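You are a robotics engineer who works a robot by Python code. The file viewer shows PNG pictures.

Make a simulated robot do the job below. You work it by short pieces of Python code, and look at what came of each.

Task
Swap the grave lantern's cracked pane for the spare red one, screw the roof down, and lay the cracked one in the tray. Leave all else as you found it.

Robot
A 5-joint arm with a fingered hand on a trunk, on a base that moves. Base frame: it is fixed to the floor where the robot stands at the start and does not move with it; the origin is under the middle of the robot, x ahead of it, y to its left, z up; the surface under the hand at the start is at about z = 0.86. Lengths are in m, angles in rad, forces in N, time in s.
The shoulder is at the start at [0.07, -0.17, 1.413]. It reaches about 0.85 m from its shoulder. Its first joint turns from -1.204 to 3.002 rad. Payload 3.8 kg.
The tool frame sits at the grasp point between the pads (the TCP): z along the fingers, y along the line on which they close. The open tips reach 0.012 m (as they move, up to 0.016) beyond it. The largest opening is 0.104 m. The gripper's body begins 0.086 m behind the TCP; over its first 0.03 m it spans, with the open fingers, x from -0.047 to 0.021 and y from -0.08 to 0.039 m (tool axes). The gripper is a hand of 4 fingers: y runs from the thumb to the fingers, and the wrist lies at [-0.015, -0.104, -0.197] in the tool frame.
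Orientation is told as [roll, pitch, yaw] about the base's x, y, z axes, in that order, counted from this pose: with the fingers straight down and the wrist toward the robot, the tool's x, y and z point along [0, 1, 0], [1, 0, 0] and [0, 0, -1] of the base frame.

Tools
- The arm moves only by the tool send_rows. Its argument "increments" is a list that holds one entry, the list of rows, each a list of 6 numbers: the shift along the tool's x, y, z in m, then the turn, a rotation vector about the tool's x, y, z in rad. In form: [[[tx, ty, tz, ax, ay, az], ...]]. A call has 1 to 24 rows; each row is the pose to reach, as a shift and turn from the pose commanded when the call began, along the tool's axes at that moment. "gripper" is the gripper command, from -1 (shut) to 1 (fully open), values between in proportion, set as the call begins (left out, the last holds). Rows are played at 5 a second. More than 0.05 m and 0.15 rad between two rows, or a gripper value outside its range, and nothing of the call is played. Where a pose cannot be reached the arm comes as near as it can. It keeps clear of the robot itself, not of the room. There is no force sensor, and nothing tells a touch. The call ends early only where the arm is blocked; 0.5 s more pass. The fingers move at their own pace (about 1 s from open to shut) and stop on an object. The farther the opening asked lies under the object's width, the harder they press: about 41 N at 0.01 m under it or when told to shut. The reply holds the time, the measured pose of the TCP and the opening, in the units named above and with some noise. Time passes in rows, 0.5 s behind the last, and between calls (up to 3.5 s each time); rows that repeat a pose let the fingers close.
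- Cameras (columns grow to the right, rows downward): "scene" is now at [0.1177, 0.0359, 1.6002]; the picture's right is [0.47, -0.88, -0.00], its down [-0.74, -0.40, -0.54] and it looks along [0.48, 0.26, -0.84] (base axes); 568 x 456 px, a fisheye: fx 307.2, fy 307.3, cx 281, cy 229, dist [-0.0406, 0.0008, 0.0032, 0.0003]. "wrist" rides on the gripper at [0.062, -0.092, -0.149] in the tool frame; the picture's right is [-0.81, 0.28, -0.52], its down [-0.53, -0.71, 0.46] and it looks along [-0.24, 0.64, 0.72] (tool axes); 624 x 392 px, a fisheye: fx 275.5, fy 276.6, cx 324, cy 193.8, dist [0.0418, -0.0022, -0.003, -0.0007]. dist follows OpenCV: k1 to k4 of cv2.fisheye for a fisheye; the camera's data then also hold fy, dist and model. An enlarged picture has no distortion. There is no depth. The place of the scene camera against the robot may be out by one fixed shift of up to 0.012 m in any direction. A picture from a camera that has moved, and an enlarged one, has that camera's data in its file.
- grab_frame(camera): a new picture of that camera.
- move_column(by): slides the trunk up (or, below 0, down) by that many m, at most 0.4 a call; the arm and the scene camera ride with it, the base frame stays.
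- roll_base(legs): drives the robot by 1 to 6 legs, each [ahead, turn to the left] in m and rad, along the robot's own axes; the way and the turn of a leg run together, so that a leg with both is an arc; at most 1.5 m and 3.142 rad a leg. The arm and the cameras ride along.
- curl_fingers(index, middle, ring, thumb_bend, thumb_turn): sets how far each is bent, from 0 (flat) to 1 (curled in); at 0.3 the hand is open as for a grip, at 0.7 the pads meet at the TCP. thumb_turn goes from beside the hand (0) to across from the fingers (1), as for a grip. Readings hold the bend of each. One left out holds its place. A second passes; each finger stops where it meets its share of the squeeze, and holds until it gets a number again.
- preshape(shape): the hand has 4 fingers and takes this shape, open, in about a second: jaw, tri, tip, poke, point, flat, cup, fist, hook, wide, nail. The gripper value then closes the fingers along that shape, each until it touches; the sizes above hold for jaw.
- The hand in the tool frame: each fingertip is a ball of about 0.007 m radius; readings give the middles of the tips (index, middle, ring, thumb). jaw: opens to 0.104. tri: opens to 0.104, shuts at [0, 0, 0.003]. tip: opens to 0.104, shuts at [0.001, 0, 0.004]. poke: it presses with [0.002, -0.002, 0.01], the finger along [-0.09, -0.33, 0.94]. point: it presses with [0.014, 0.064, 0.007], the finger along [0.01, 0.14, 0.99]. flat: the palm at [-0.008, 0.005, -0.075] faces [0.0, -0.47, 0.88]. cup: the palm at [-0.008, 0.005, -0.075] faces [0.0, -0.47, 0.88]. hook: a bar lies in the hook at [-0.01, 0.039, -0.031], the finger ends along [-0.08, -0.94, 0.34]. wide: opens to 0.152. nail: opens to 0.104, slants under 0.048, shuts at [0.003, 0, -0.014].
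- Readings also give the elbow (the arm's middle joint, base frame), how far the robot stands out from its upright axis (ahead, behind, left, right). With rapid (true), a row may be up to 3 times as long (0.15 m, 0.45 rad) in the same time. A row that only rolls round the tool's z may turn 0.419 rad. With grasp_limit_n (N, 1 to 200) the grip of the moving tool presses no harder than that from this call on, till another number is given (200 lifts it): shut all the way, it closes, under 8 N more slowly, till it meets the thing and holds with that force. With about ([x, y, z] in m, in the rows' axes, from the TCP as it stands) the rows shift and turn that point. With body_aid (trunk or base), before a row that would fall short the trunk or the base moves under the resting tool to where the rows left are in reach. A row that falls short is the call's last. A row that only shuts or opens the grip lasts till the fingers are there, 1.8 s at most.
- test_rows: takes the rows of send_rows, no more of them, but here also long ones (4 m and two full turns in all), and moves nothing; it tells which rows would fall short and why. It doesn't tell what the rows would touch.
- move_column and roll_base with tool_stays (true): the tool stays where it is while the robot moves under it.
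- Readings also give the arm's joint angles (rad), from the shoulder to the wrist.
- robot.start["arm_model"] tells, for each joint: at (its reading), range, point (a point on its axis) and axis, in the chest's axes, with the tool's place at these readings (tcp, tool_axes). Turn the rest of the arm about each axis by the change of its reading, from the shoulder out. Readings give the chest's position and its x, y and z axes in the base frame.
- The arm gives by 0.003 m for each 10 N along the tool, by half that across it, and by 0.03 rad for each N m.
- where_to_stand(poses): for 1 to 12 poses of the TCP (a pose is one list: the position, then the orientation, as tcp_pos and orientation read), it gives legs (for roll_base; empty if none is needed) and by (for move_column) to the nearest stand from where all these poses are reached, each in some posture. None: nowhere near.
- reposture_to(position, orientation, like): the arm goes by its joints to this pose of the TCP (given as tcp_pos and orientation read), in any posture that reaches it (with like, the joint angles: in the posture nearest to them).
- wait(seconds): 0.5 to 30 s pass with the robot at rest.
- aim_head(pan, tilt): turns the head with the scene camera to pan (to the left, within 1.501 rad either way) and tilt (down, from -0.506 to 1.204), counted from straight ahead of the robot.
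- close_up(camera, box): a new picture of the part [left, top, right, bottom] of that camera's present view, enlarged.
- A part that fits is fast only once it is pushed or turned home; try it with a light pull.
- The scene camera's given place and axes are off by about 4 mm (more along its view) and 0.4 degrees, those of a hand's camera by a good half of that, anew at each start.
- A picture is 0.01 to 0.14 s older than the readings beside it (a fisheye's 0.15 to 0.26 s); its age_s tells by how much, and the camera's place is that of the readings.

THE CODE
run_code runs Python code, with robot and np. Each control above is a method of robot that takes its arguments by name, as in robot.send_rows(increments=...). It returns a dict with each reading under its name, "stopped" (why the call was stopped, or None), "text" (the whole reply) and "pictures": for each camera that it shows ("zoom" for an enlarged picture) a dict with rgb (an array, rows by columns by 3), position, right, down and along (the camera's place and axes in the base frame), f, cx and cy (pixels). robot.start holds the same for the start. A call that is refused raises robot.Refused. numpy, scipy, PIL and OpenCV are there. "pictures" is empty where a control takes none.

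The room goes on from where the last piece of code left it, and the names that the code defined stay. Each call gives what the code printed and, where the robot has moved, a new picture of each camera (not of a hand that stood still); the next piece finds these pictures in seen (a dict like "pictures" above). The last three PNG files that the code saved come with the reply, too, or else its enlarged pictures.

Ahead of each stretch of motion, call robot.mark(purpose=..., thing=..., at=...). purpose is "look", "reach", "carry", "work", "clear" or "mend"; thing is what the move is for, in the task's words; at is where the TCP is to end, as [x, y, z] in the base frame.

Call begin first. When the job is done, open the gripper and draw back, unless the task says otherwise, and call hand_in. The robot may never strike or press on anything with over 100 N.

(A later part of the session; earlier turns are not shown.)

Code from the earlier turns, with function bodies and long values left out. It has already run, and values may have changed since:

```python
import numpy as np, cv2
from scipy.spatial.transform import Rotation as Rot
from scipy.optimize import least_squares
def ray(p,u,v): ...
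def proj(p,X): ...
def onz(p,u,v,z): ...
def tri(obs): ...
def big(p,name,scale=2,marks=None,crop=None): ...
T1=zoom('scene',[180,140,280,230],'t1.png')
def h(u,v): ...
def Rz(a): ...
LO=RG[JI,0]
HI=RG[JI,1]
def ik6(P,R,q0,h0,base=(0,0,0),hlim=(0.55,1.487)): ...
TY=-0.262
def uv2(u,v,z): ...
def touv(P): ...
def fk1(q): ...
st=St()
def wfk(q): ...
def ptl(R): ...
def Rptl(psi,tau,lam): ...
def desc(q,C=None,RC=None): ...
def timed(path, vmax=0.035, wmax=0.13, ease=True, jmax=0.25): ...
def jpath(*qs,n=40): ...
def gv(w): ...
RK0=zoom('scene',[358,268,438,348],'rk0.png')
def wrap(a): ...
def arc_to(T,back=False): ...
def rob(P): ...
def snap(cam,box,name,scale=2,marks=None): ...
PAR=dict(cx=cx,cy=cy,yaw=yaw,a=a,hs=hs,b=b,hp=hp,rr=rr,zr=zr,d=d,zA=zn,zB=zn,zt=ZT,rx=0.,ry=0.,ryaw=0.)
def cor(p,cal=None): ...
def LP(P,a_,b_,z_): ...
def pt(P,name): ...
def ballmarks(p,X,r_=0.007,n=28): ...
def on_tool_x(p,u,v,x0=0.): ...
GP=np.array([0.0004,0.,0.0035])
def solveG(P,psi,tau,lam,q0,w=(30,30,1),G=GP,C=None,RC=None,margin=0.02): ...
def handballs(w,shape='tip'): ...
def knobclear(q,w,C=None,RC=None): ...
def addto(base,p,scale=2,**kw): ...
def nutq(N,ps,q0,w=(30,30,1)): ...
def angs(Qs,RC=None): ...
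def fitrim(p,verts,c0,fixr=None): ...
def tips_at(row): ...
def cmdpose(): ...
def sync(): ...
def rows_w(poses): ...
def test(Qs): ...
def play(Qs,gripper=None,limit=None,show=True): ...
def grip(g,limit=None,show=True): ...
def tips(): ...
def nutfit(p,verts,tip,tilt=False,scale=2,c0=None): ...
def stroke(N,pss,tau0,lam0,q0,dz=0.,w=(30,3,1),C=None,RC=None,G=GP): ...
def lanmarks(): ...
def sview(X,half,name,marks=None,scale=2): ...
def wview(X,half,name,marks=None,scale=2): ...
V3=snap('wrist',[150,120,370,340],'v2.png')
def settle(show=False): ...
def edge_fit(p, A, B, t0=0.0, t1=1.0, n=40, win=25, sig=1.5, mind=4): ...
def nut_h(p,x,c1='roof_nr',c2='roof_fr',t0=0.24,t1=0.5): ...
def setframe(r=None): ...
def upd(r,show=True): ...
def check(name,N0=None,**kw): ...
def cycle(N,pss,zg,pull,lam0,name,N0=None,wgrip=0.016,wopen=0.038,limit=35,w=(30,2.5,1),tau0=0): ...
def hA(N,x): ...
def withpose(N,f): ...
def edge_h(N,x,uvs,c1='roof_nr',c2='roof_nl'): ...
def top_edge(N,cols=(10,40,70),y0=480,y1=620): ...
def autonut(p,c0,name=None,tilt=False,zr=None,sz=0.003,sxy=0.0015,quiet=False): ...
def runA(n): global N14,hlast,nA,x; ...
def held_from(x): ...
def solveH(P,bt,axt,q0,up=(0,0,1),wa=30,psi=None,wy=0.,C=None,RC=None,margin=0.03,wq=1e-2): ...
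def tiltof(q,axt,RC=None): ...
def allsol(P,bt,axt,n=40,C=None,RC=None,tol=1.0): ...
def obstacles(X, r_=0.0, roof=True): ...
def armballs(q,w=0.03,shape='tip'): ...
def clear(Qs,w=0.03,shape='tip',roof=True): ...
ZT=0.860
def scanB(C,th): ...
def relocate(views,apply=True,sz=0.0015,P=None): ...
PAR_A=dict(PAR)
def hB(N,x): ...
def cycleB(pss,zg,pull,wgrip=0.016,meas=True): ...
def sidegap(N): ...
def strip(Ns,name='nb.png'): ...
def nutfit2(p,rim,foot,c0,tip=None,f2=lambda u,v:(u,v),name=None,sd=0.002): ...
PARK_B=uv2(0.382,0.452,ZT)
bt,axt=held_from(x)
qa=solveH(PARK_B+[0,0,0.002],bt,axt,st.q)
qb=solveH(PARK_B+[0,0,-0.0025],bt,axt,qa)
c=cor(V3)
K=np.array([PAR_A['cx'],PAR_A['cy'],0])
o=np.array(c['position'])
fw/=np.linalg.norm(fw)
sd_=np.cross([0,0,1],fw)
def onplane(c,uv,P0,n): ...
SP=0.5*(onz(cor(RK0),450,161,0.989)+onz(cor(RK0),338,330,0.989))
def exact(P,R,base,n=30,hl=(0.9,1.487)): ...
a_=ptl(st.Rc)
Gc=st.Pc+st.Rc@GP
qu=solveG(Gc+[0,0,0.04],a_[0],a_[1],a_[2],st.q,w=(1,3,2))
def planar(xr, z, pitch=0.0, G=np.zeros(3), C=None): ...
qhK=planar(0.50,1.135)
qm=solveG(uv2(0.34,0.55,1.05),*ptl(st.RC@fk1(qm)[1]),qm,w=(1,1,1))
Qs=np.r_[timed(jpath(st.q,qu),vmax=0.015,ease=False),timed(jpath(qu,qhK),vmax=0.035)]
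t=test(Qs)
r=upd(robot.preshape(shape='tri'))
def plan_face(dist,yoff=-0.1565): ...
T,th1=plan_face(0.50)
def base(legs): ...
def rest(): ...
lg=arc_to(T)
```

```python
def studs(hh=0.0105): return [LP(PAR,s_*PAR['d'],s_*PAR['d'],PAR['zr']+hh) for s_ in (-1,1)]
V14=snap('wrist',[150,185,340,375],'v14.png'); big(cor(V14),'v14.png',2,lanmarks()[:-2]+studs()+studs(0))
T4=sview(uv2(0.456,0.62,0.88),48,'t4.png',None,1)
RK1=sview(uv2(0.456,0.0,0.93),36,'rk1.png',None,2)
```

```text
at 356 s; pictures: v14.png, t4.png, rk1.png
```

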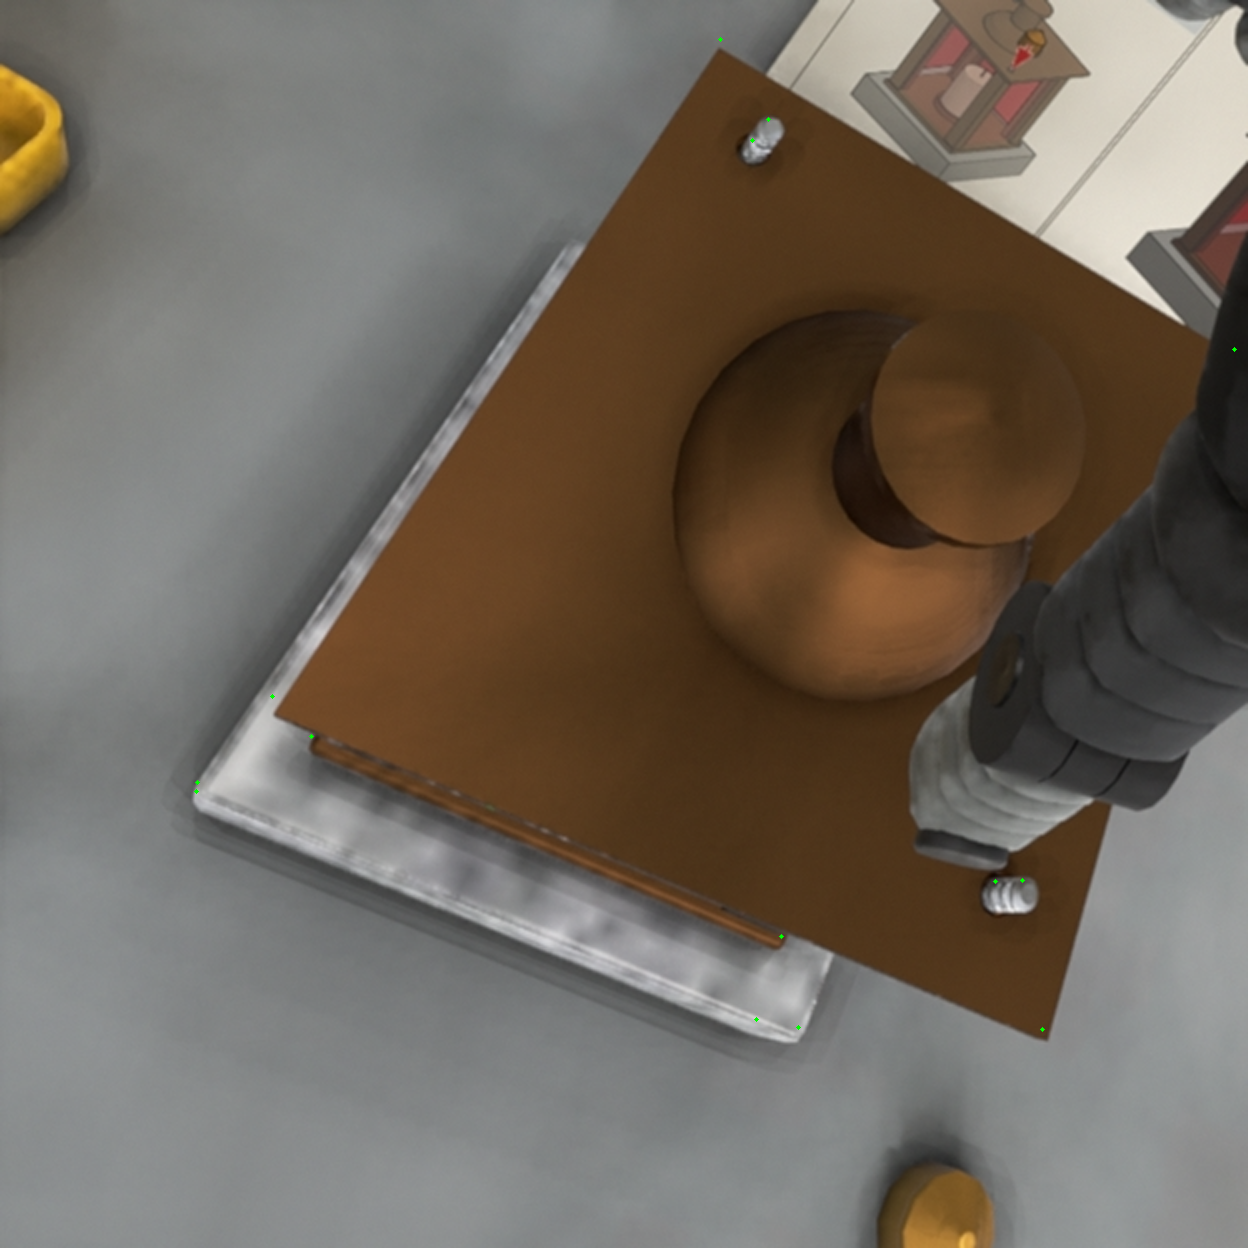

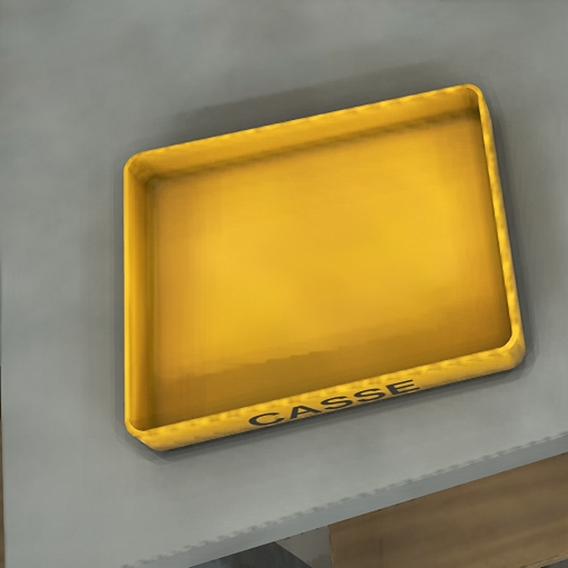

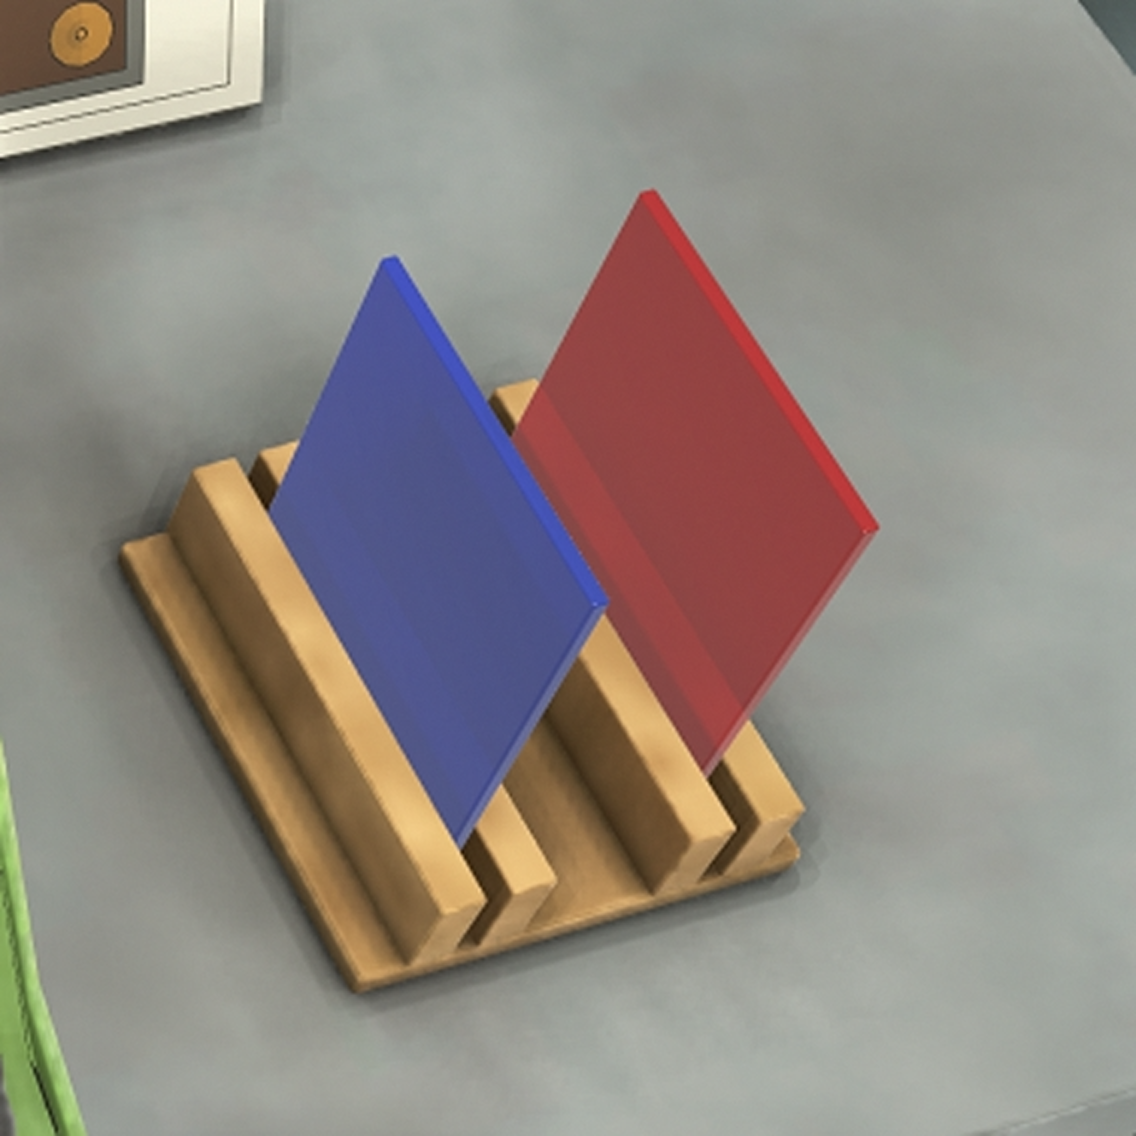

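```python
_pt=pt
def pt(P,name):
    if name in('sA','sB'): s_=-1 if name=='sA' else 1; return LP(P,s_*P['d'],s_*P['d'],P['zr']+0.0105)
    return _pt(P,name)
relocate([(V14,2,dict(roof_fl=(719,48),roof_nl=(274,713),roof_nr=(1047,1040),stone_nl=(197,793,2),stone_nr=(798,1036,2),sB=(771,129),sA=(1023,893)))])
print(PAR['cx'],PAR['cy'],PAR['yaw'],PAR['zr'],rob([PAR['cx'],PAR['cy'],PAR['zr']]))
c0=cor(RK0); c1=cor(RK1)
for n,a_,b_ in (('red far',(450,161),(648,192)),('red near',(339,329),(871,528)),('blue far',(313,65),(390,259)),('blue near',(201,217),(600,604))):
    X,e=tri([(c0,*a_),(c1,*h(*b_))]); print(n,X,touv(X),e)
X,e=tri([(c0,268,474),(c1,*h(800,853))]); print('rack nr',touv(X),e)
X,e=tri([(c0,52,300),(c1,*h(358,983))]); print('rack nl',touv(X),e)
X,e=tri([(c0,194,121),(c1,*h(120,549))]); print('rack fl',touv(X),e)
for n,a_,b_ in (('fl',(293,122),(129,158)),('fr',(501,290),(476,86)),('nr',(292,443),(516,344)),('nl',(86,248),(128,428))):
    X,e=tri([(cor(T1),*a_),(cor(T4),*b_)]); print('tray',n,touv(X),e)
GT=np.array([-0.0005,0,0.0035])
KN=np.array([PAR['cx'],PAR['cy'],PAR['zr']+0.032])
qk=solveG(KN,st.th,0,0,st.q,w=(1,30,30),G=GT); print(desc(qk))
for u_,v_ in [(0.545,0.138),(0.56,0.14)]:
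    for dz in (0,0.06,0.12,0.18):
        q=solveG(uv2(u_,v_,ZT+0.035+dz),st.th,0,0,st.q,w=(0.01,30,30),G=GT); print(desc(q))
```

```text
shift mm [-1.8 -0.9 -0.4] yaw 0.0031 res [ 0.6  0.  -0.1 -0.3 -0.8  0.5  0.3  0.2  0.6 -0.1 -1.   0.1  1.  -0.3]
0.5483081274516948 0.19002966569150412 -0.24893603875312703 1.0286045289906858 [ 0.4995 -0.1591 -0.4463]
red far [ 0.4767 -0.1574  0.9861] [ 0.5012 -0.0285  0.9861] [0.0008, 0.0008]
red near [ 0.3915 -0.136   0.9847] [ 0.4134 -0.03    0.9847] [0.0011, 0.0011]
blue far [ 0.4918 -0.0991  0.9859] [0.5007 0.0316 0.9859] [0.0009, 0.0009]
blue near [ 0.4074 -0.0775  0.9853] [0.4135 0.0307 0.9853] [0.0001, 0.0001]
rack nr [ 0.3984 -0.0574  0.8633] [0.0003, 0.0003]
rack nl [0.3971 0.052  0.8623] [0.0007, 0.0007]
rack fl [0.5174 0.0516 0.859 ] [0.0007, 0.0007]
tray fl [0.5314 0.7139 0.8908] [0.0011, 0.0011]
tray fr [0.5192 0.5193 0.8956] [0.0001, 0.0001]
tray nr [0.3665 0.5264 0.8927] [0.0003, 0.0003]
tray nl [0.3791 0.7233 0.8901] [0.002, 0.002]
P [0.5484 0.1905 1.0641] yaw/tau/lean [-15.4  -0.   -0. ] q [ 0.11   0.011  2.002 -1.466  0.018]
P [ 0.5625 -0.0075  0.8985] yaw/tau/lean [-41.8  -0.   -0. ] q [ 0.292  0.292  1.088 -0.802  0.475]
P [ 0.5625 -0.0075  0.9585] yaw/tau/lean [-44.8  -0.   -0. ] q [ 0.262  0.324  1.34  -1.041  0.536]
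P [ 0.5625 -0.0075  1.0185] yaw/tau/lean [-48.2  -0.   -0. ] q [ 0.277  0.354  1.527 -1.26   0.587]
P [ 0.5625 -0.0076  1.0785] yaw/tau/lean [-51.6  -0.   -0. ] q [ 0.328  0.379  1.666 -1.468  0.622]
P [ 0.5775 -0.0094  0.8985] yaw/tau/lean [-41.  -0.  -0.] q [ 0.348  0.28   1.009 -0.773  0.447]
P [ 0.5775 -0.0095  0.9585] yaw/tau/lean [-43.8  -0.   -0. ] q [ 0.311  0.31   1.275 -1.016  0.504]
P [ 0.5775 -0.0095  1.0185] yaw/tau/lean [-46.9  -0.   -0. ] q [ 0.322  0.338  1.466 -1.235  0.551]
P [ 0.5775 -0.0095  1.0785] yaw/tau/lean [-50.  -0.  -0.] q [ 0.37   0.363  1.607 -1.439  0.582]
at 356 s; pictures: none, as the robot has not moved
```

```python
def lineG(P1,q0,G,psi,tau=0.,lam=0.,w=(1,30,30),n=12,first=2.):
    G0=st.C+st.RC@(fk1(q0)[0]+fk1(q0)[1]@G); path=[np.array(q0)]; q=np.array(q0)
    for t in np.linspace(1/n,1,n):
        q=solveG(G0+(P1-G0)*np.array([min(1,first*t),min(1,first*t),t]),psi,tau,lam,q,w=w,G=G); path.append(q)
    return np.array(path)
Qs=timed(lineG(KN,st.q,GT,st.th),vmax=0.016); t=test(Qs); print(t,len(Qs),desc(Qs[-1])); assert 'every' in t
play(Qs,gripper=gv(0.066)); settle(True); print(st.r['fingertips'])
V15=snap('wrist',[190,130,420,360],'v15.png'); big(cor(V15),'v15.png',2,lanmarks()[:4]+studs()+[KN+[0.019*np.cos(a),0.019*np.sin(a),0.02] for a in np.linspace(0,6.28,24)])
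```

```text
every row is in reach 6 P [0.5484 0.1905 1.0641] yaw/tau/lean [-15.4  -0.   -0. ] q [ 0.11   0.011  2.002 -1.466  0.018]
t 359.5 None | tcp [0.5484 0.1907 1.0647] meas-cmd [-0.   0.2  0.6] [0.002 0.    0.   ] w 0.0664 ptl [-15.4   0.1   0.1] flex [-0.1  0.   0. ]
t 360.0 None | tcp [0.5483 0.1905 1.0646] meas-cmd [-0.1 -0.   0.5] [0.002 0.    0.   ] w 0.0663 ptl [-15.4   0.1   0.1] flex [-0.1  0.   0. ]
[[0.0095, 0.04, 0.0036], [-0.0091, 0.0406, 0.0038], [-0.0262, -0.0071, -0.0561], [0.0003, -0.0412, 0.0026]]
at 360 s; pictures: scene, wrist, v15.png
```

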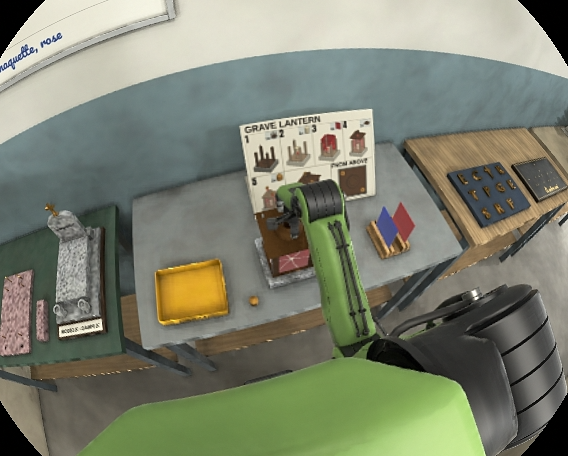

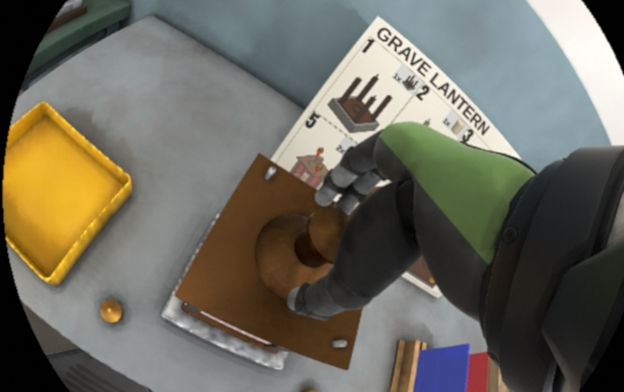

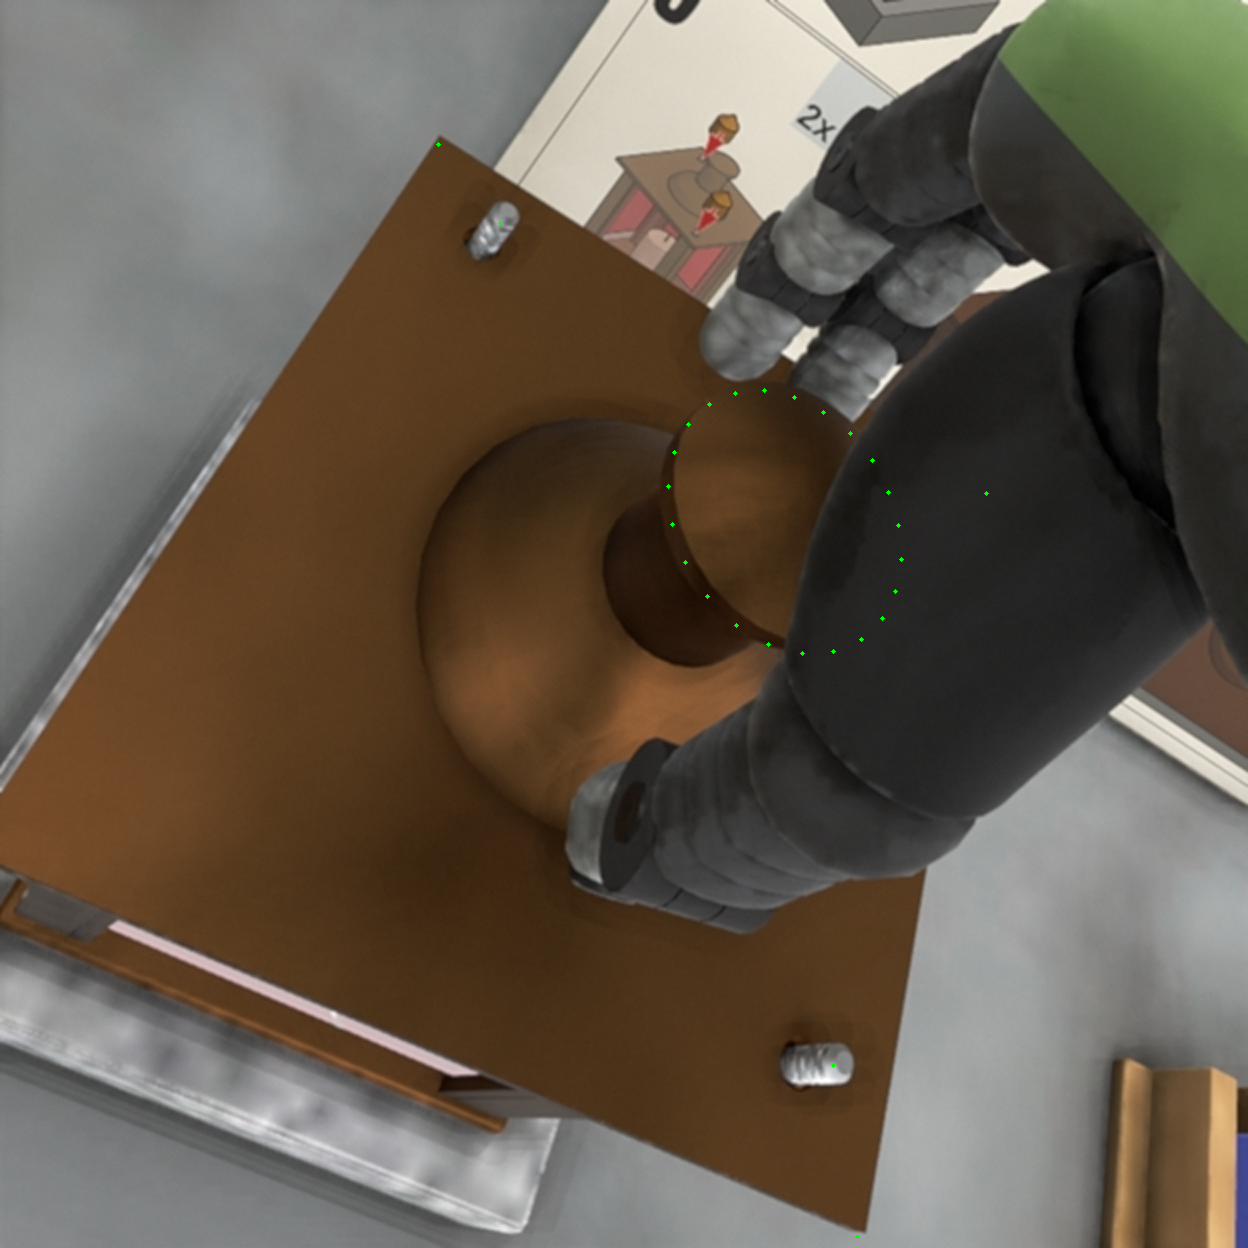

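```python
V15b=snap('wrist',[150,250,250,350],'v15b.png',1)
relocate([(V15,2,dict(roof_fl=(441,134),roof_nr=(866,1231),sB=(504,215),sA=(839,1062)))])
GT=np.array([0.0002,-0.0003,0.0035])
KN=np.array([PAR['cx'],PAR['cy'],PAR['zr']+0.0315]); print(KN,st.R.T@(KN-st.P))
qk=solveG(KN,st.th,0,0,st.q,w=(1,30,30),G=GT)
play([qk,qk]); grip(gv(0.016),41); settle(True); print(st.r['fingertips'])
V16=snap('wrist',[160,140,400,380],'v16.png'); big(cor(V16),'v16.png',2,lanmarks()[:4]+studs())
Q_ROOF=st.q.copy()
```

```text
shift mm [0.5 0.2 2. ] yaw 0.0012 res [-0.1  0.8 -0.6  0.6 -0.1 -0.4  0.7 -0.9]
[0.5488 0.1902 1.0621] [-0.0001  0.0006  0.0025]
t 360.6 None | tcp [0.5479 0.1893 1.0663] meas-cmd [-1.2 -0.6  0.7] [ 0.002  0.    -0.   ] w 0.0663 ptl [-15.5   0.1   0.1] flex [0. 0. 0.]
t 362.1 None | tcp [0.548  0.1894 1.0659] meas-cmd [-1.1 -0.5  0.3] [ 0.002 -0.002  0.002] w 0.0185 ptl [-15.4  -0.1   0.1] flex [ 0.  -0.1  0. ]
t 362.6 None | tcp [0.5483 0.1892 1.066 ] meas-cmd [-0.8 -0.7  0.4] [ 0.001 -0.005  0.003] w 0.0186 ptl [-15.3  -0.3   0.1] flex [ 0.2 -0.3  0. ]
[[0.0093, 0.0159, 0.0037], [-0.0082, 0.0156, 0.0036], [-0.0256, -0.0069, -0.0642], [-0.0004, -0.0197, 0.003]]
at 363 s; pictures: scene, wrist, v15b.png, v16.png
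```

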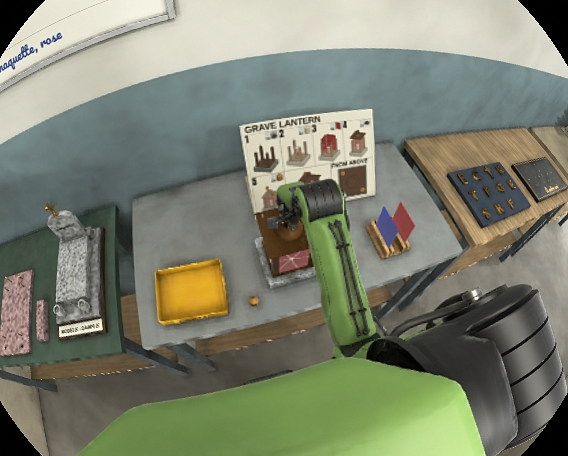

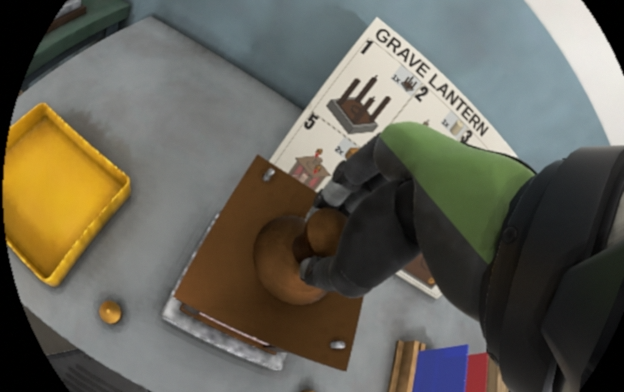

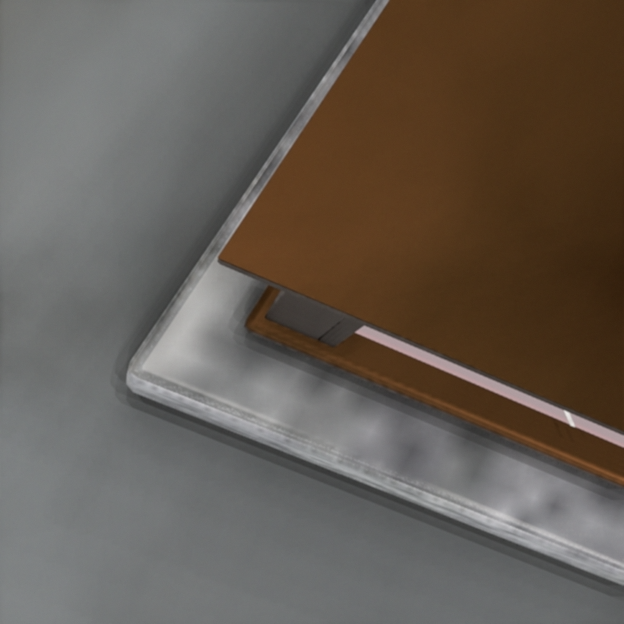

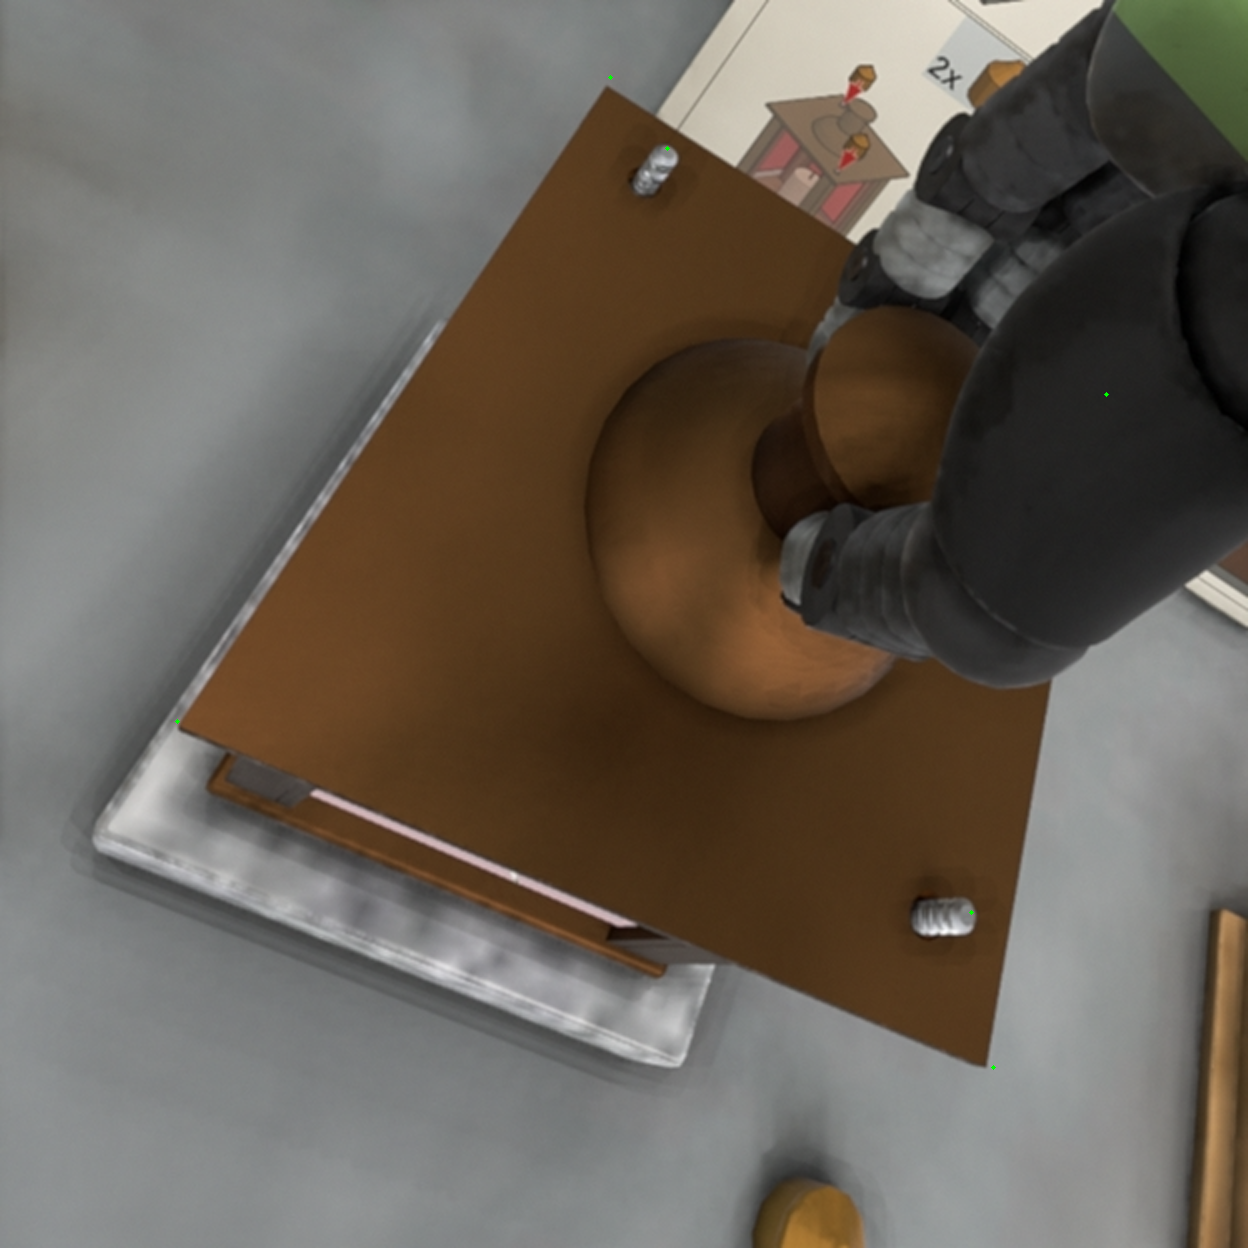

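```python
robot.mark(purpose='carry',thing='roof of the grave lantern, to the table',at=[float(v) for v in uv2(0.54,0.135,ZT+0.038)])
Qs=[solveG(KN+[0,0,dz],st.th,0,0,st.q,w=(1,30,30),G=GT) for dz in (0.002,0.006,0.011,0.017,0.023,0.026)]
play(Qs); settle(True); print(st.r['fingertips'])
V17=snap('wrist',[160,140,400,380],'v17.png')
```

```text
t 365.0 None | tcp [0.548  0.1896 1.0915] meas-cmd [-1.1 -0.3 -0.1] [-0.001  0.001 -0.   ] w 0.0186 ptl [-15.5   0.1  -0.1] flex [ 1.7 -1.2  0.6]
t 365.5 None | tcp [0.5481 0.1897 1.0914] meas-cmd [-1.  -0.2 -0.2] [-0.001  0.001 -0.   ] w 0.0184 ptl [-15.5   0.1  -0.1] flex [ 1.8 -1.3  0.6]
[[0.0093, 0.0159, 0.0037], [-0.0082, 0.0156, 0.0036], [-0.0248, -0.0045, -0.0657], [-0.0004, -0.0197, 0.003]]
at 366 s; pictures: scene, wrist, v17.png
```

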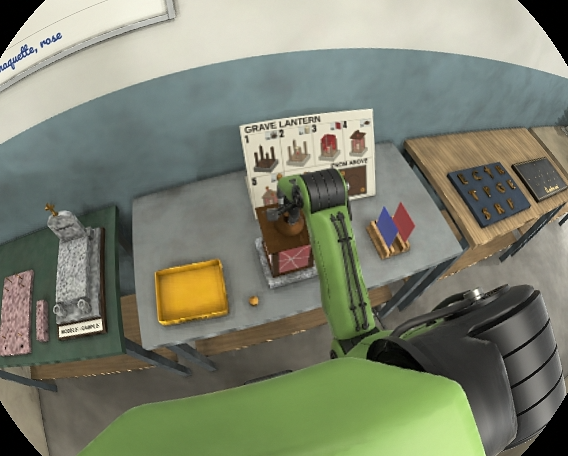

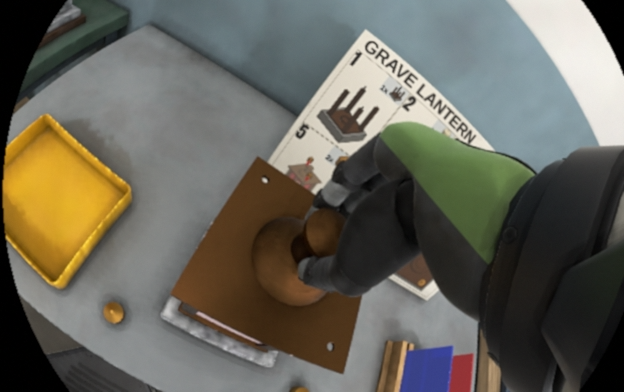

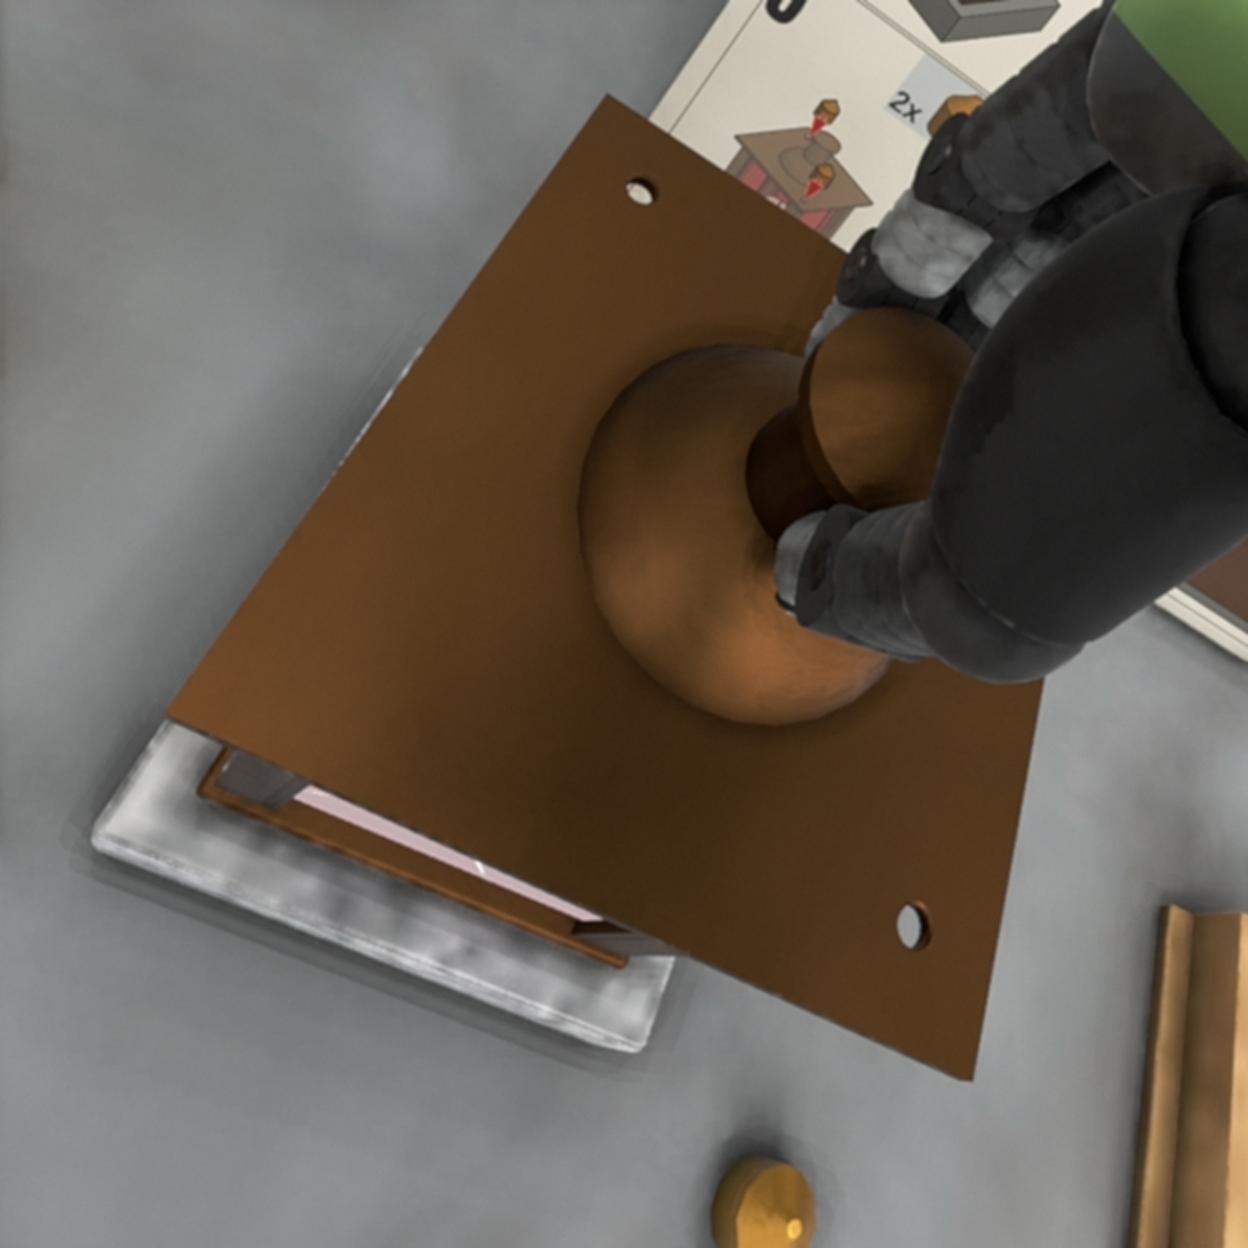

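```python
def roofpts():
    r_,d_=PAR['rr'],PAR['d']
    return dict(nl=(-r_,r_,0),nr=(-r_,-r_,0),fl=(r_,r_,0),fr=(r_,-r_,0),hA=(-d_,-d_,0),hB=(d_,d_,0))
def posefit(p,model,obs,P0,R0_,scale=2,sp=0.004,sr=0.08):
    c=cor(p)
    def f(x):
        R=Rot.from_rotvec(x[3:]).as_matrix()@R0_
        return np.concatenate([(proj(c,P0+x[:3]+R@np.array(model[n],float))-np.array([(uv[0]+.5)/scale-.5,(uv[1]+.5)/scale-.5]))/(uv[2] if len(uv)>2 else .5) for n,uv in obs.items()]+[x[:3]/sp,x[3:]/sr])
    s=least_squares(f,np.zeros(6),x_scale=1e-3); R=Rot.from_rotvec(s.x[3:]).as_matrix()@R0_; sd=np.sqrt(np.diag(np.linalg.inv(s.jac.T@s.jac)))
    print('shift mm',np.round(s.x[:3]*1000,1),'turn deg',np.round(np.degrees(s.x[3:]),2),'res',np.round(np.abs(s.fun[:-6]).max(),1),'sd',np.round(sd[:3]*1000,1),np.round(np.degrees(sd[3:]),2))
    return P0+s.x[:3],R
Pr0,Rr0=withpose(V16,lambda:posefit(V16,roofpts(),dict(fl=(608,85),nl=(180,727),nr=(987,1067)),np.array([PAR['cx'],PAR['cy'],PAR['zr']]),Rz(PAR['yaw']),sp=0.002,sr=0.005))
Pr,Rr=posefit(V17,roofpts(),dict(fl=(607,93),nl=(167,712),nr=(972,1080),hB=(641,191),hA=(914,926)),np.array([PAR['cx'],PAR['cy'],PAR['zr']+0.026]),Rz(PAR['yaw']))
rb_t=st.R.T@(Pr-st.P); rR_t=st.R.T@Rr; rax=rR_t[:,2]; print(rb_t,rax)
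PARK_R=uv2(0.54,0.136,ZT+0.003)
def roofballs(q):
    p,R=wfk(q); g=np.linspace(-1,1,9)*PAR['rr']; E=np.array([(a,b*PAR['rr'],-0.0015) for a in g for b in(-1,1)]+[(b*PAR['rr'],a,-0.0015) for a in g for b in(-1,1)])
    return p+(rb_t+E@rR_t.T)@R.T
z0=(st.Pc+st.Rc@rb_t)[2]; W=[st.q]
for P in (uv2(0.50,0.25,z0+0.006),uv2(0.533,0.15,z0+0.0),uv2(0.54,0.136,1.0),uv2(0.54,0.136,0.93),PARK_R+[0,0,0.012]):
    W.append(solveH(P,rb_t,rax,W[-1])); print(desc(W[-1]),round(tiltof(W[-1],rax),1))
dense=jpath(*W); Qs=timed(dense,vmax=0.025,wmax=0.1)
print(len(Qs),test(Qs),clear(Qs,0.03,'tri',roof=False)); print([round(tiltof(q,rax),1) for q in Qs])
for q in Qs: print(touv(wfk(q)[0]),obstacles(roofballs(q),0.0015,roof=False))
```

```text
shift mm [-0.3 -0.4 -2.3] turn deg [ 0.03 -0.07 -0.09] res 0.2 sd [0.1 0.1 0.2] [0.26 0.17 0.06]
shift mm [-1.9 -1.8 -2.5] turn deg [ 1.71  2.21 -1.54] res 1.3 sd [0.1 0.1 0.2] [0.72 0.32 0.09]
[-0.0015 -0.0008  0.0372] [-0.02    0.0439 -0.9988]
P [0.548  0.1144 1.0976] yaw/tau/lean [-28.4  -2.5  -1.1] q [ 0.175  0.192  2.013 -1.524  0.268] 0.0
P [0.5547 0.009  1.0916] yaw/tau/lean [-46.4  -2.5  -1.1] q [ 0.276  0.376  1.785 -1.479  0.557] 0.0
P [ 0.5578 -0.0063  1.0372] yaw/tau/lean [-45.5  -2.5  -1.1] q [ 0.245  0.371  1.619 -1.279  0.554] 0.0
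P [ 0.5577 -0.0062  0.9672] yaw/tau/lean [-41.6  -2.5  -1.1] q [ 0.218  0.335  1.414 -1.025  0.498] 0.0
P [ 0.5576 -0.0062  0.9122] yaw/tau/lean [-38.9  -2.5  -1.1] q [ 0.236  0.304  1.198 -0.812  0.444] 0.0
16 every row is in reach {'lantern': 0.016, 'rack': 0.051, 'card': 0.092, 'table': 0.04}
[np.float64(2.3), np.float64(1.3), np.float64(0.5), np.float64(0.4), np.float64(1.1), np.float64(1.7), np.float64(1.8), np.float64(0.4), np.float64(0.7), np.float64(0.2), np.float64(0.1), np.float64(0.0), np.float64(0.0), np.float64(0.0), np.float64(0.0), np.float64(0.0)]
[0.4835 0.3136 1.0926] {'lantern': 0.016, 'rack': 0.215, 'card': 0.197, 'table': 0.189}
[0.4891 0.2895 1.0944] {'lantern': 0.019, 'rack': 0.191, 'card': 0.195, 'table': 0.192}
[0.4957 0.2658 1.0963] {'lantern': 0.021, 'rack': 0.167, 'card': 0.185, 'table': 0.195}
[0.5031 0.2423 1.099 ] {'lantern': 0.023, 'rack': 0.146, 'card': 0.173, 'table': 0.198}
[0.5122 0.2197 1.1032] {'lantern': 0.027, 'rack': 0.129, 'card': 0.161, 'table': 0.201}
[0.5213 0.197  1.1069] {'lantern': 0.03, 'rack': 0.115, 'card': 0.149, 'table': 0.204}
[0.5297 0.1738 1.1071] {'lantern': 0.031, 'rack': 0.1, 'card': 0.137, 'table': 0.204}
[0.5337 0.1539 1.0949] {'lantern': 0.029, 'rack': 0.079, 'card': 0.123, 'table': 0.194}
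[0.5353 0.1464 1.0715] {'lantern': 0.028, 'rack': 0.058, 'card': 0.109, 'table': 0.17}
[0.5392 0.1407 1.0477] {'lantern': 0.034, 'rack': 0.043, 'card': 0.094, 'table': 0.147}
[0.5411 0.1364 1.0235] {'lantern': 0.039, 'rack': 0.037, 'card': 0.081, 'table': 0.123}
[0.5407 0.1366 0.9987] {'lantern': 0.039, 'rack': 0.038, 'card': 0.07, 'table': 0.099}
[0.5402 0.1383 0.9741] {'lantern': 0.038, 'rack': 0.039, 'card': 0.06, 'table': 0.074}
[0.5404 0.1383 0.9493] {'lantern': 0.028, 'rack': 0.019, 'card': 0.048, 'table': 0.049}
[0.5403 0.1383 0.9246] {'lantern': 0.025, 'rack': 0.013, 'card': 0.037, 'table': 0.024}
[0.5401 0.1384 0.9122] {'lantern': 0.025, 'rack': 0.013, 'card': 0.032, 'table': 0.012}
at 366 s; pictures: scene, wrist
```

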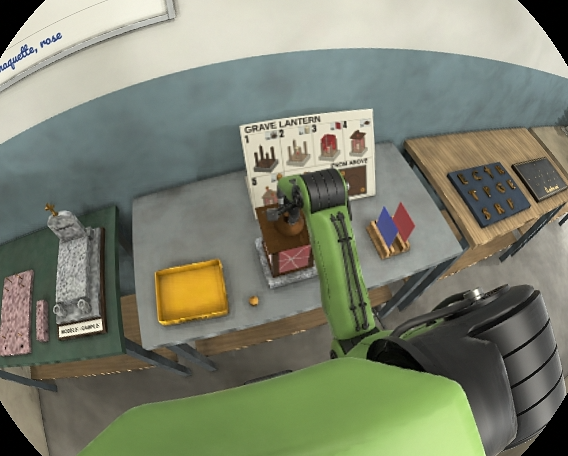

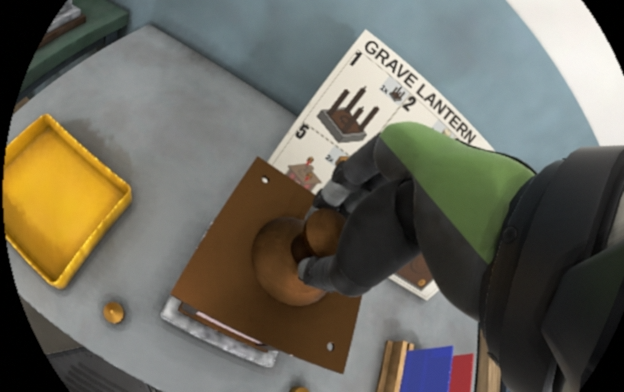

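```python
play(Qs); settle(True)
V18=snap('wrist',[160,140,400,380],'v18.png')
V19=sview([PAR['cx'],PAR['cy'],0.98],42,'v19.png',None,2)
```

```text
t 369.2 None | tcp [ 0.5567 -0.0059  0.9123] meas-cmd [-0.9  0.3  0.1] [ 0.003  0.002 -0.002] w 0.0183 ptl [-39.   -2.3  -1.1] flex [ 0.6 -1.9  0.1]
t 369.7 None | tcp [ 0.5563 -0.0062  0.9124] meas-cmd [-1.3  0.   0.2] [ 0.002  0.001 -0.002] w 0.0183 ptl [-39.   -2.4  -1.1] flex [ 0.7 -1.9  0.1]
at 370 s; pictures: scene, wrist, v18.png, v19.png
```

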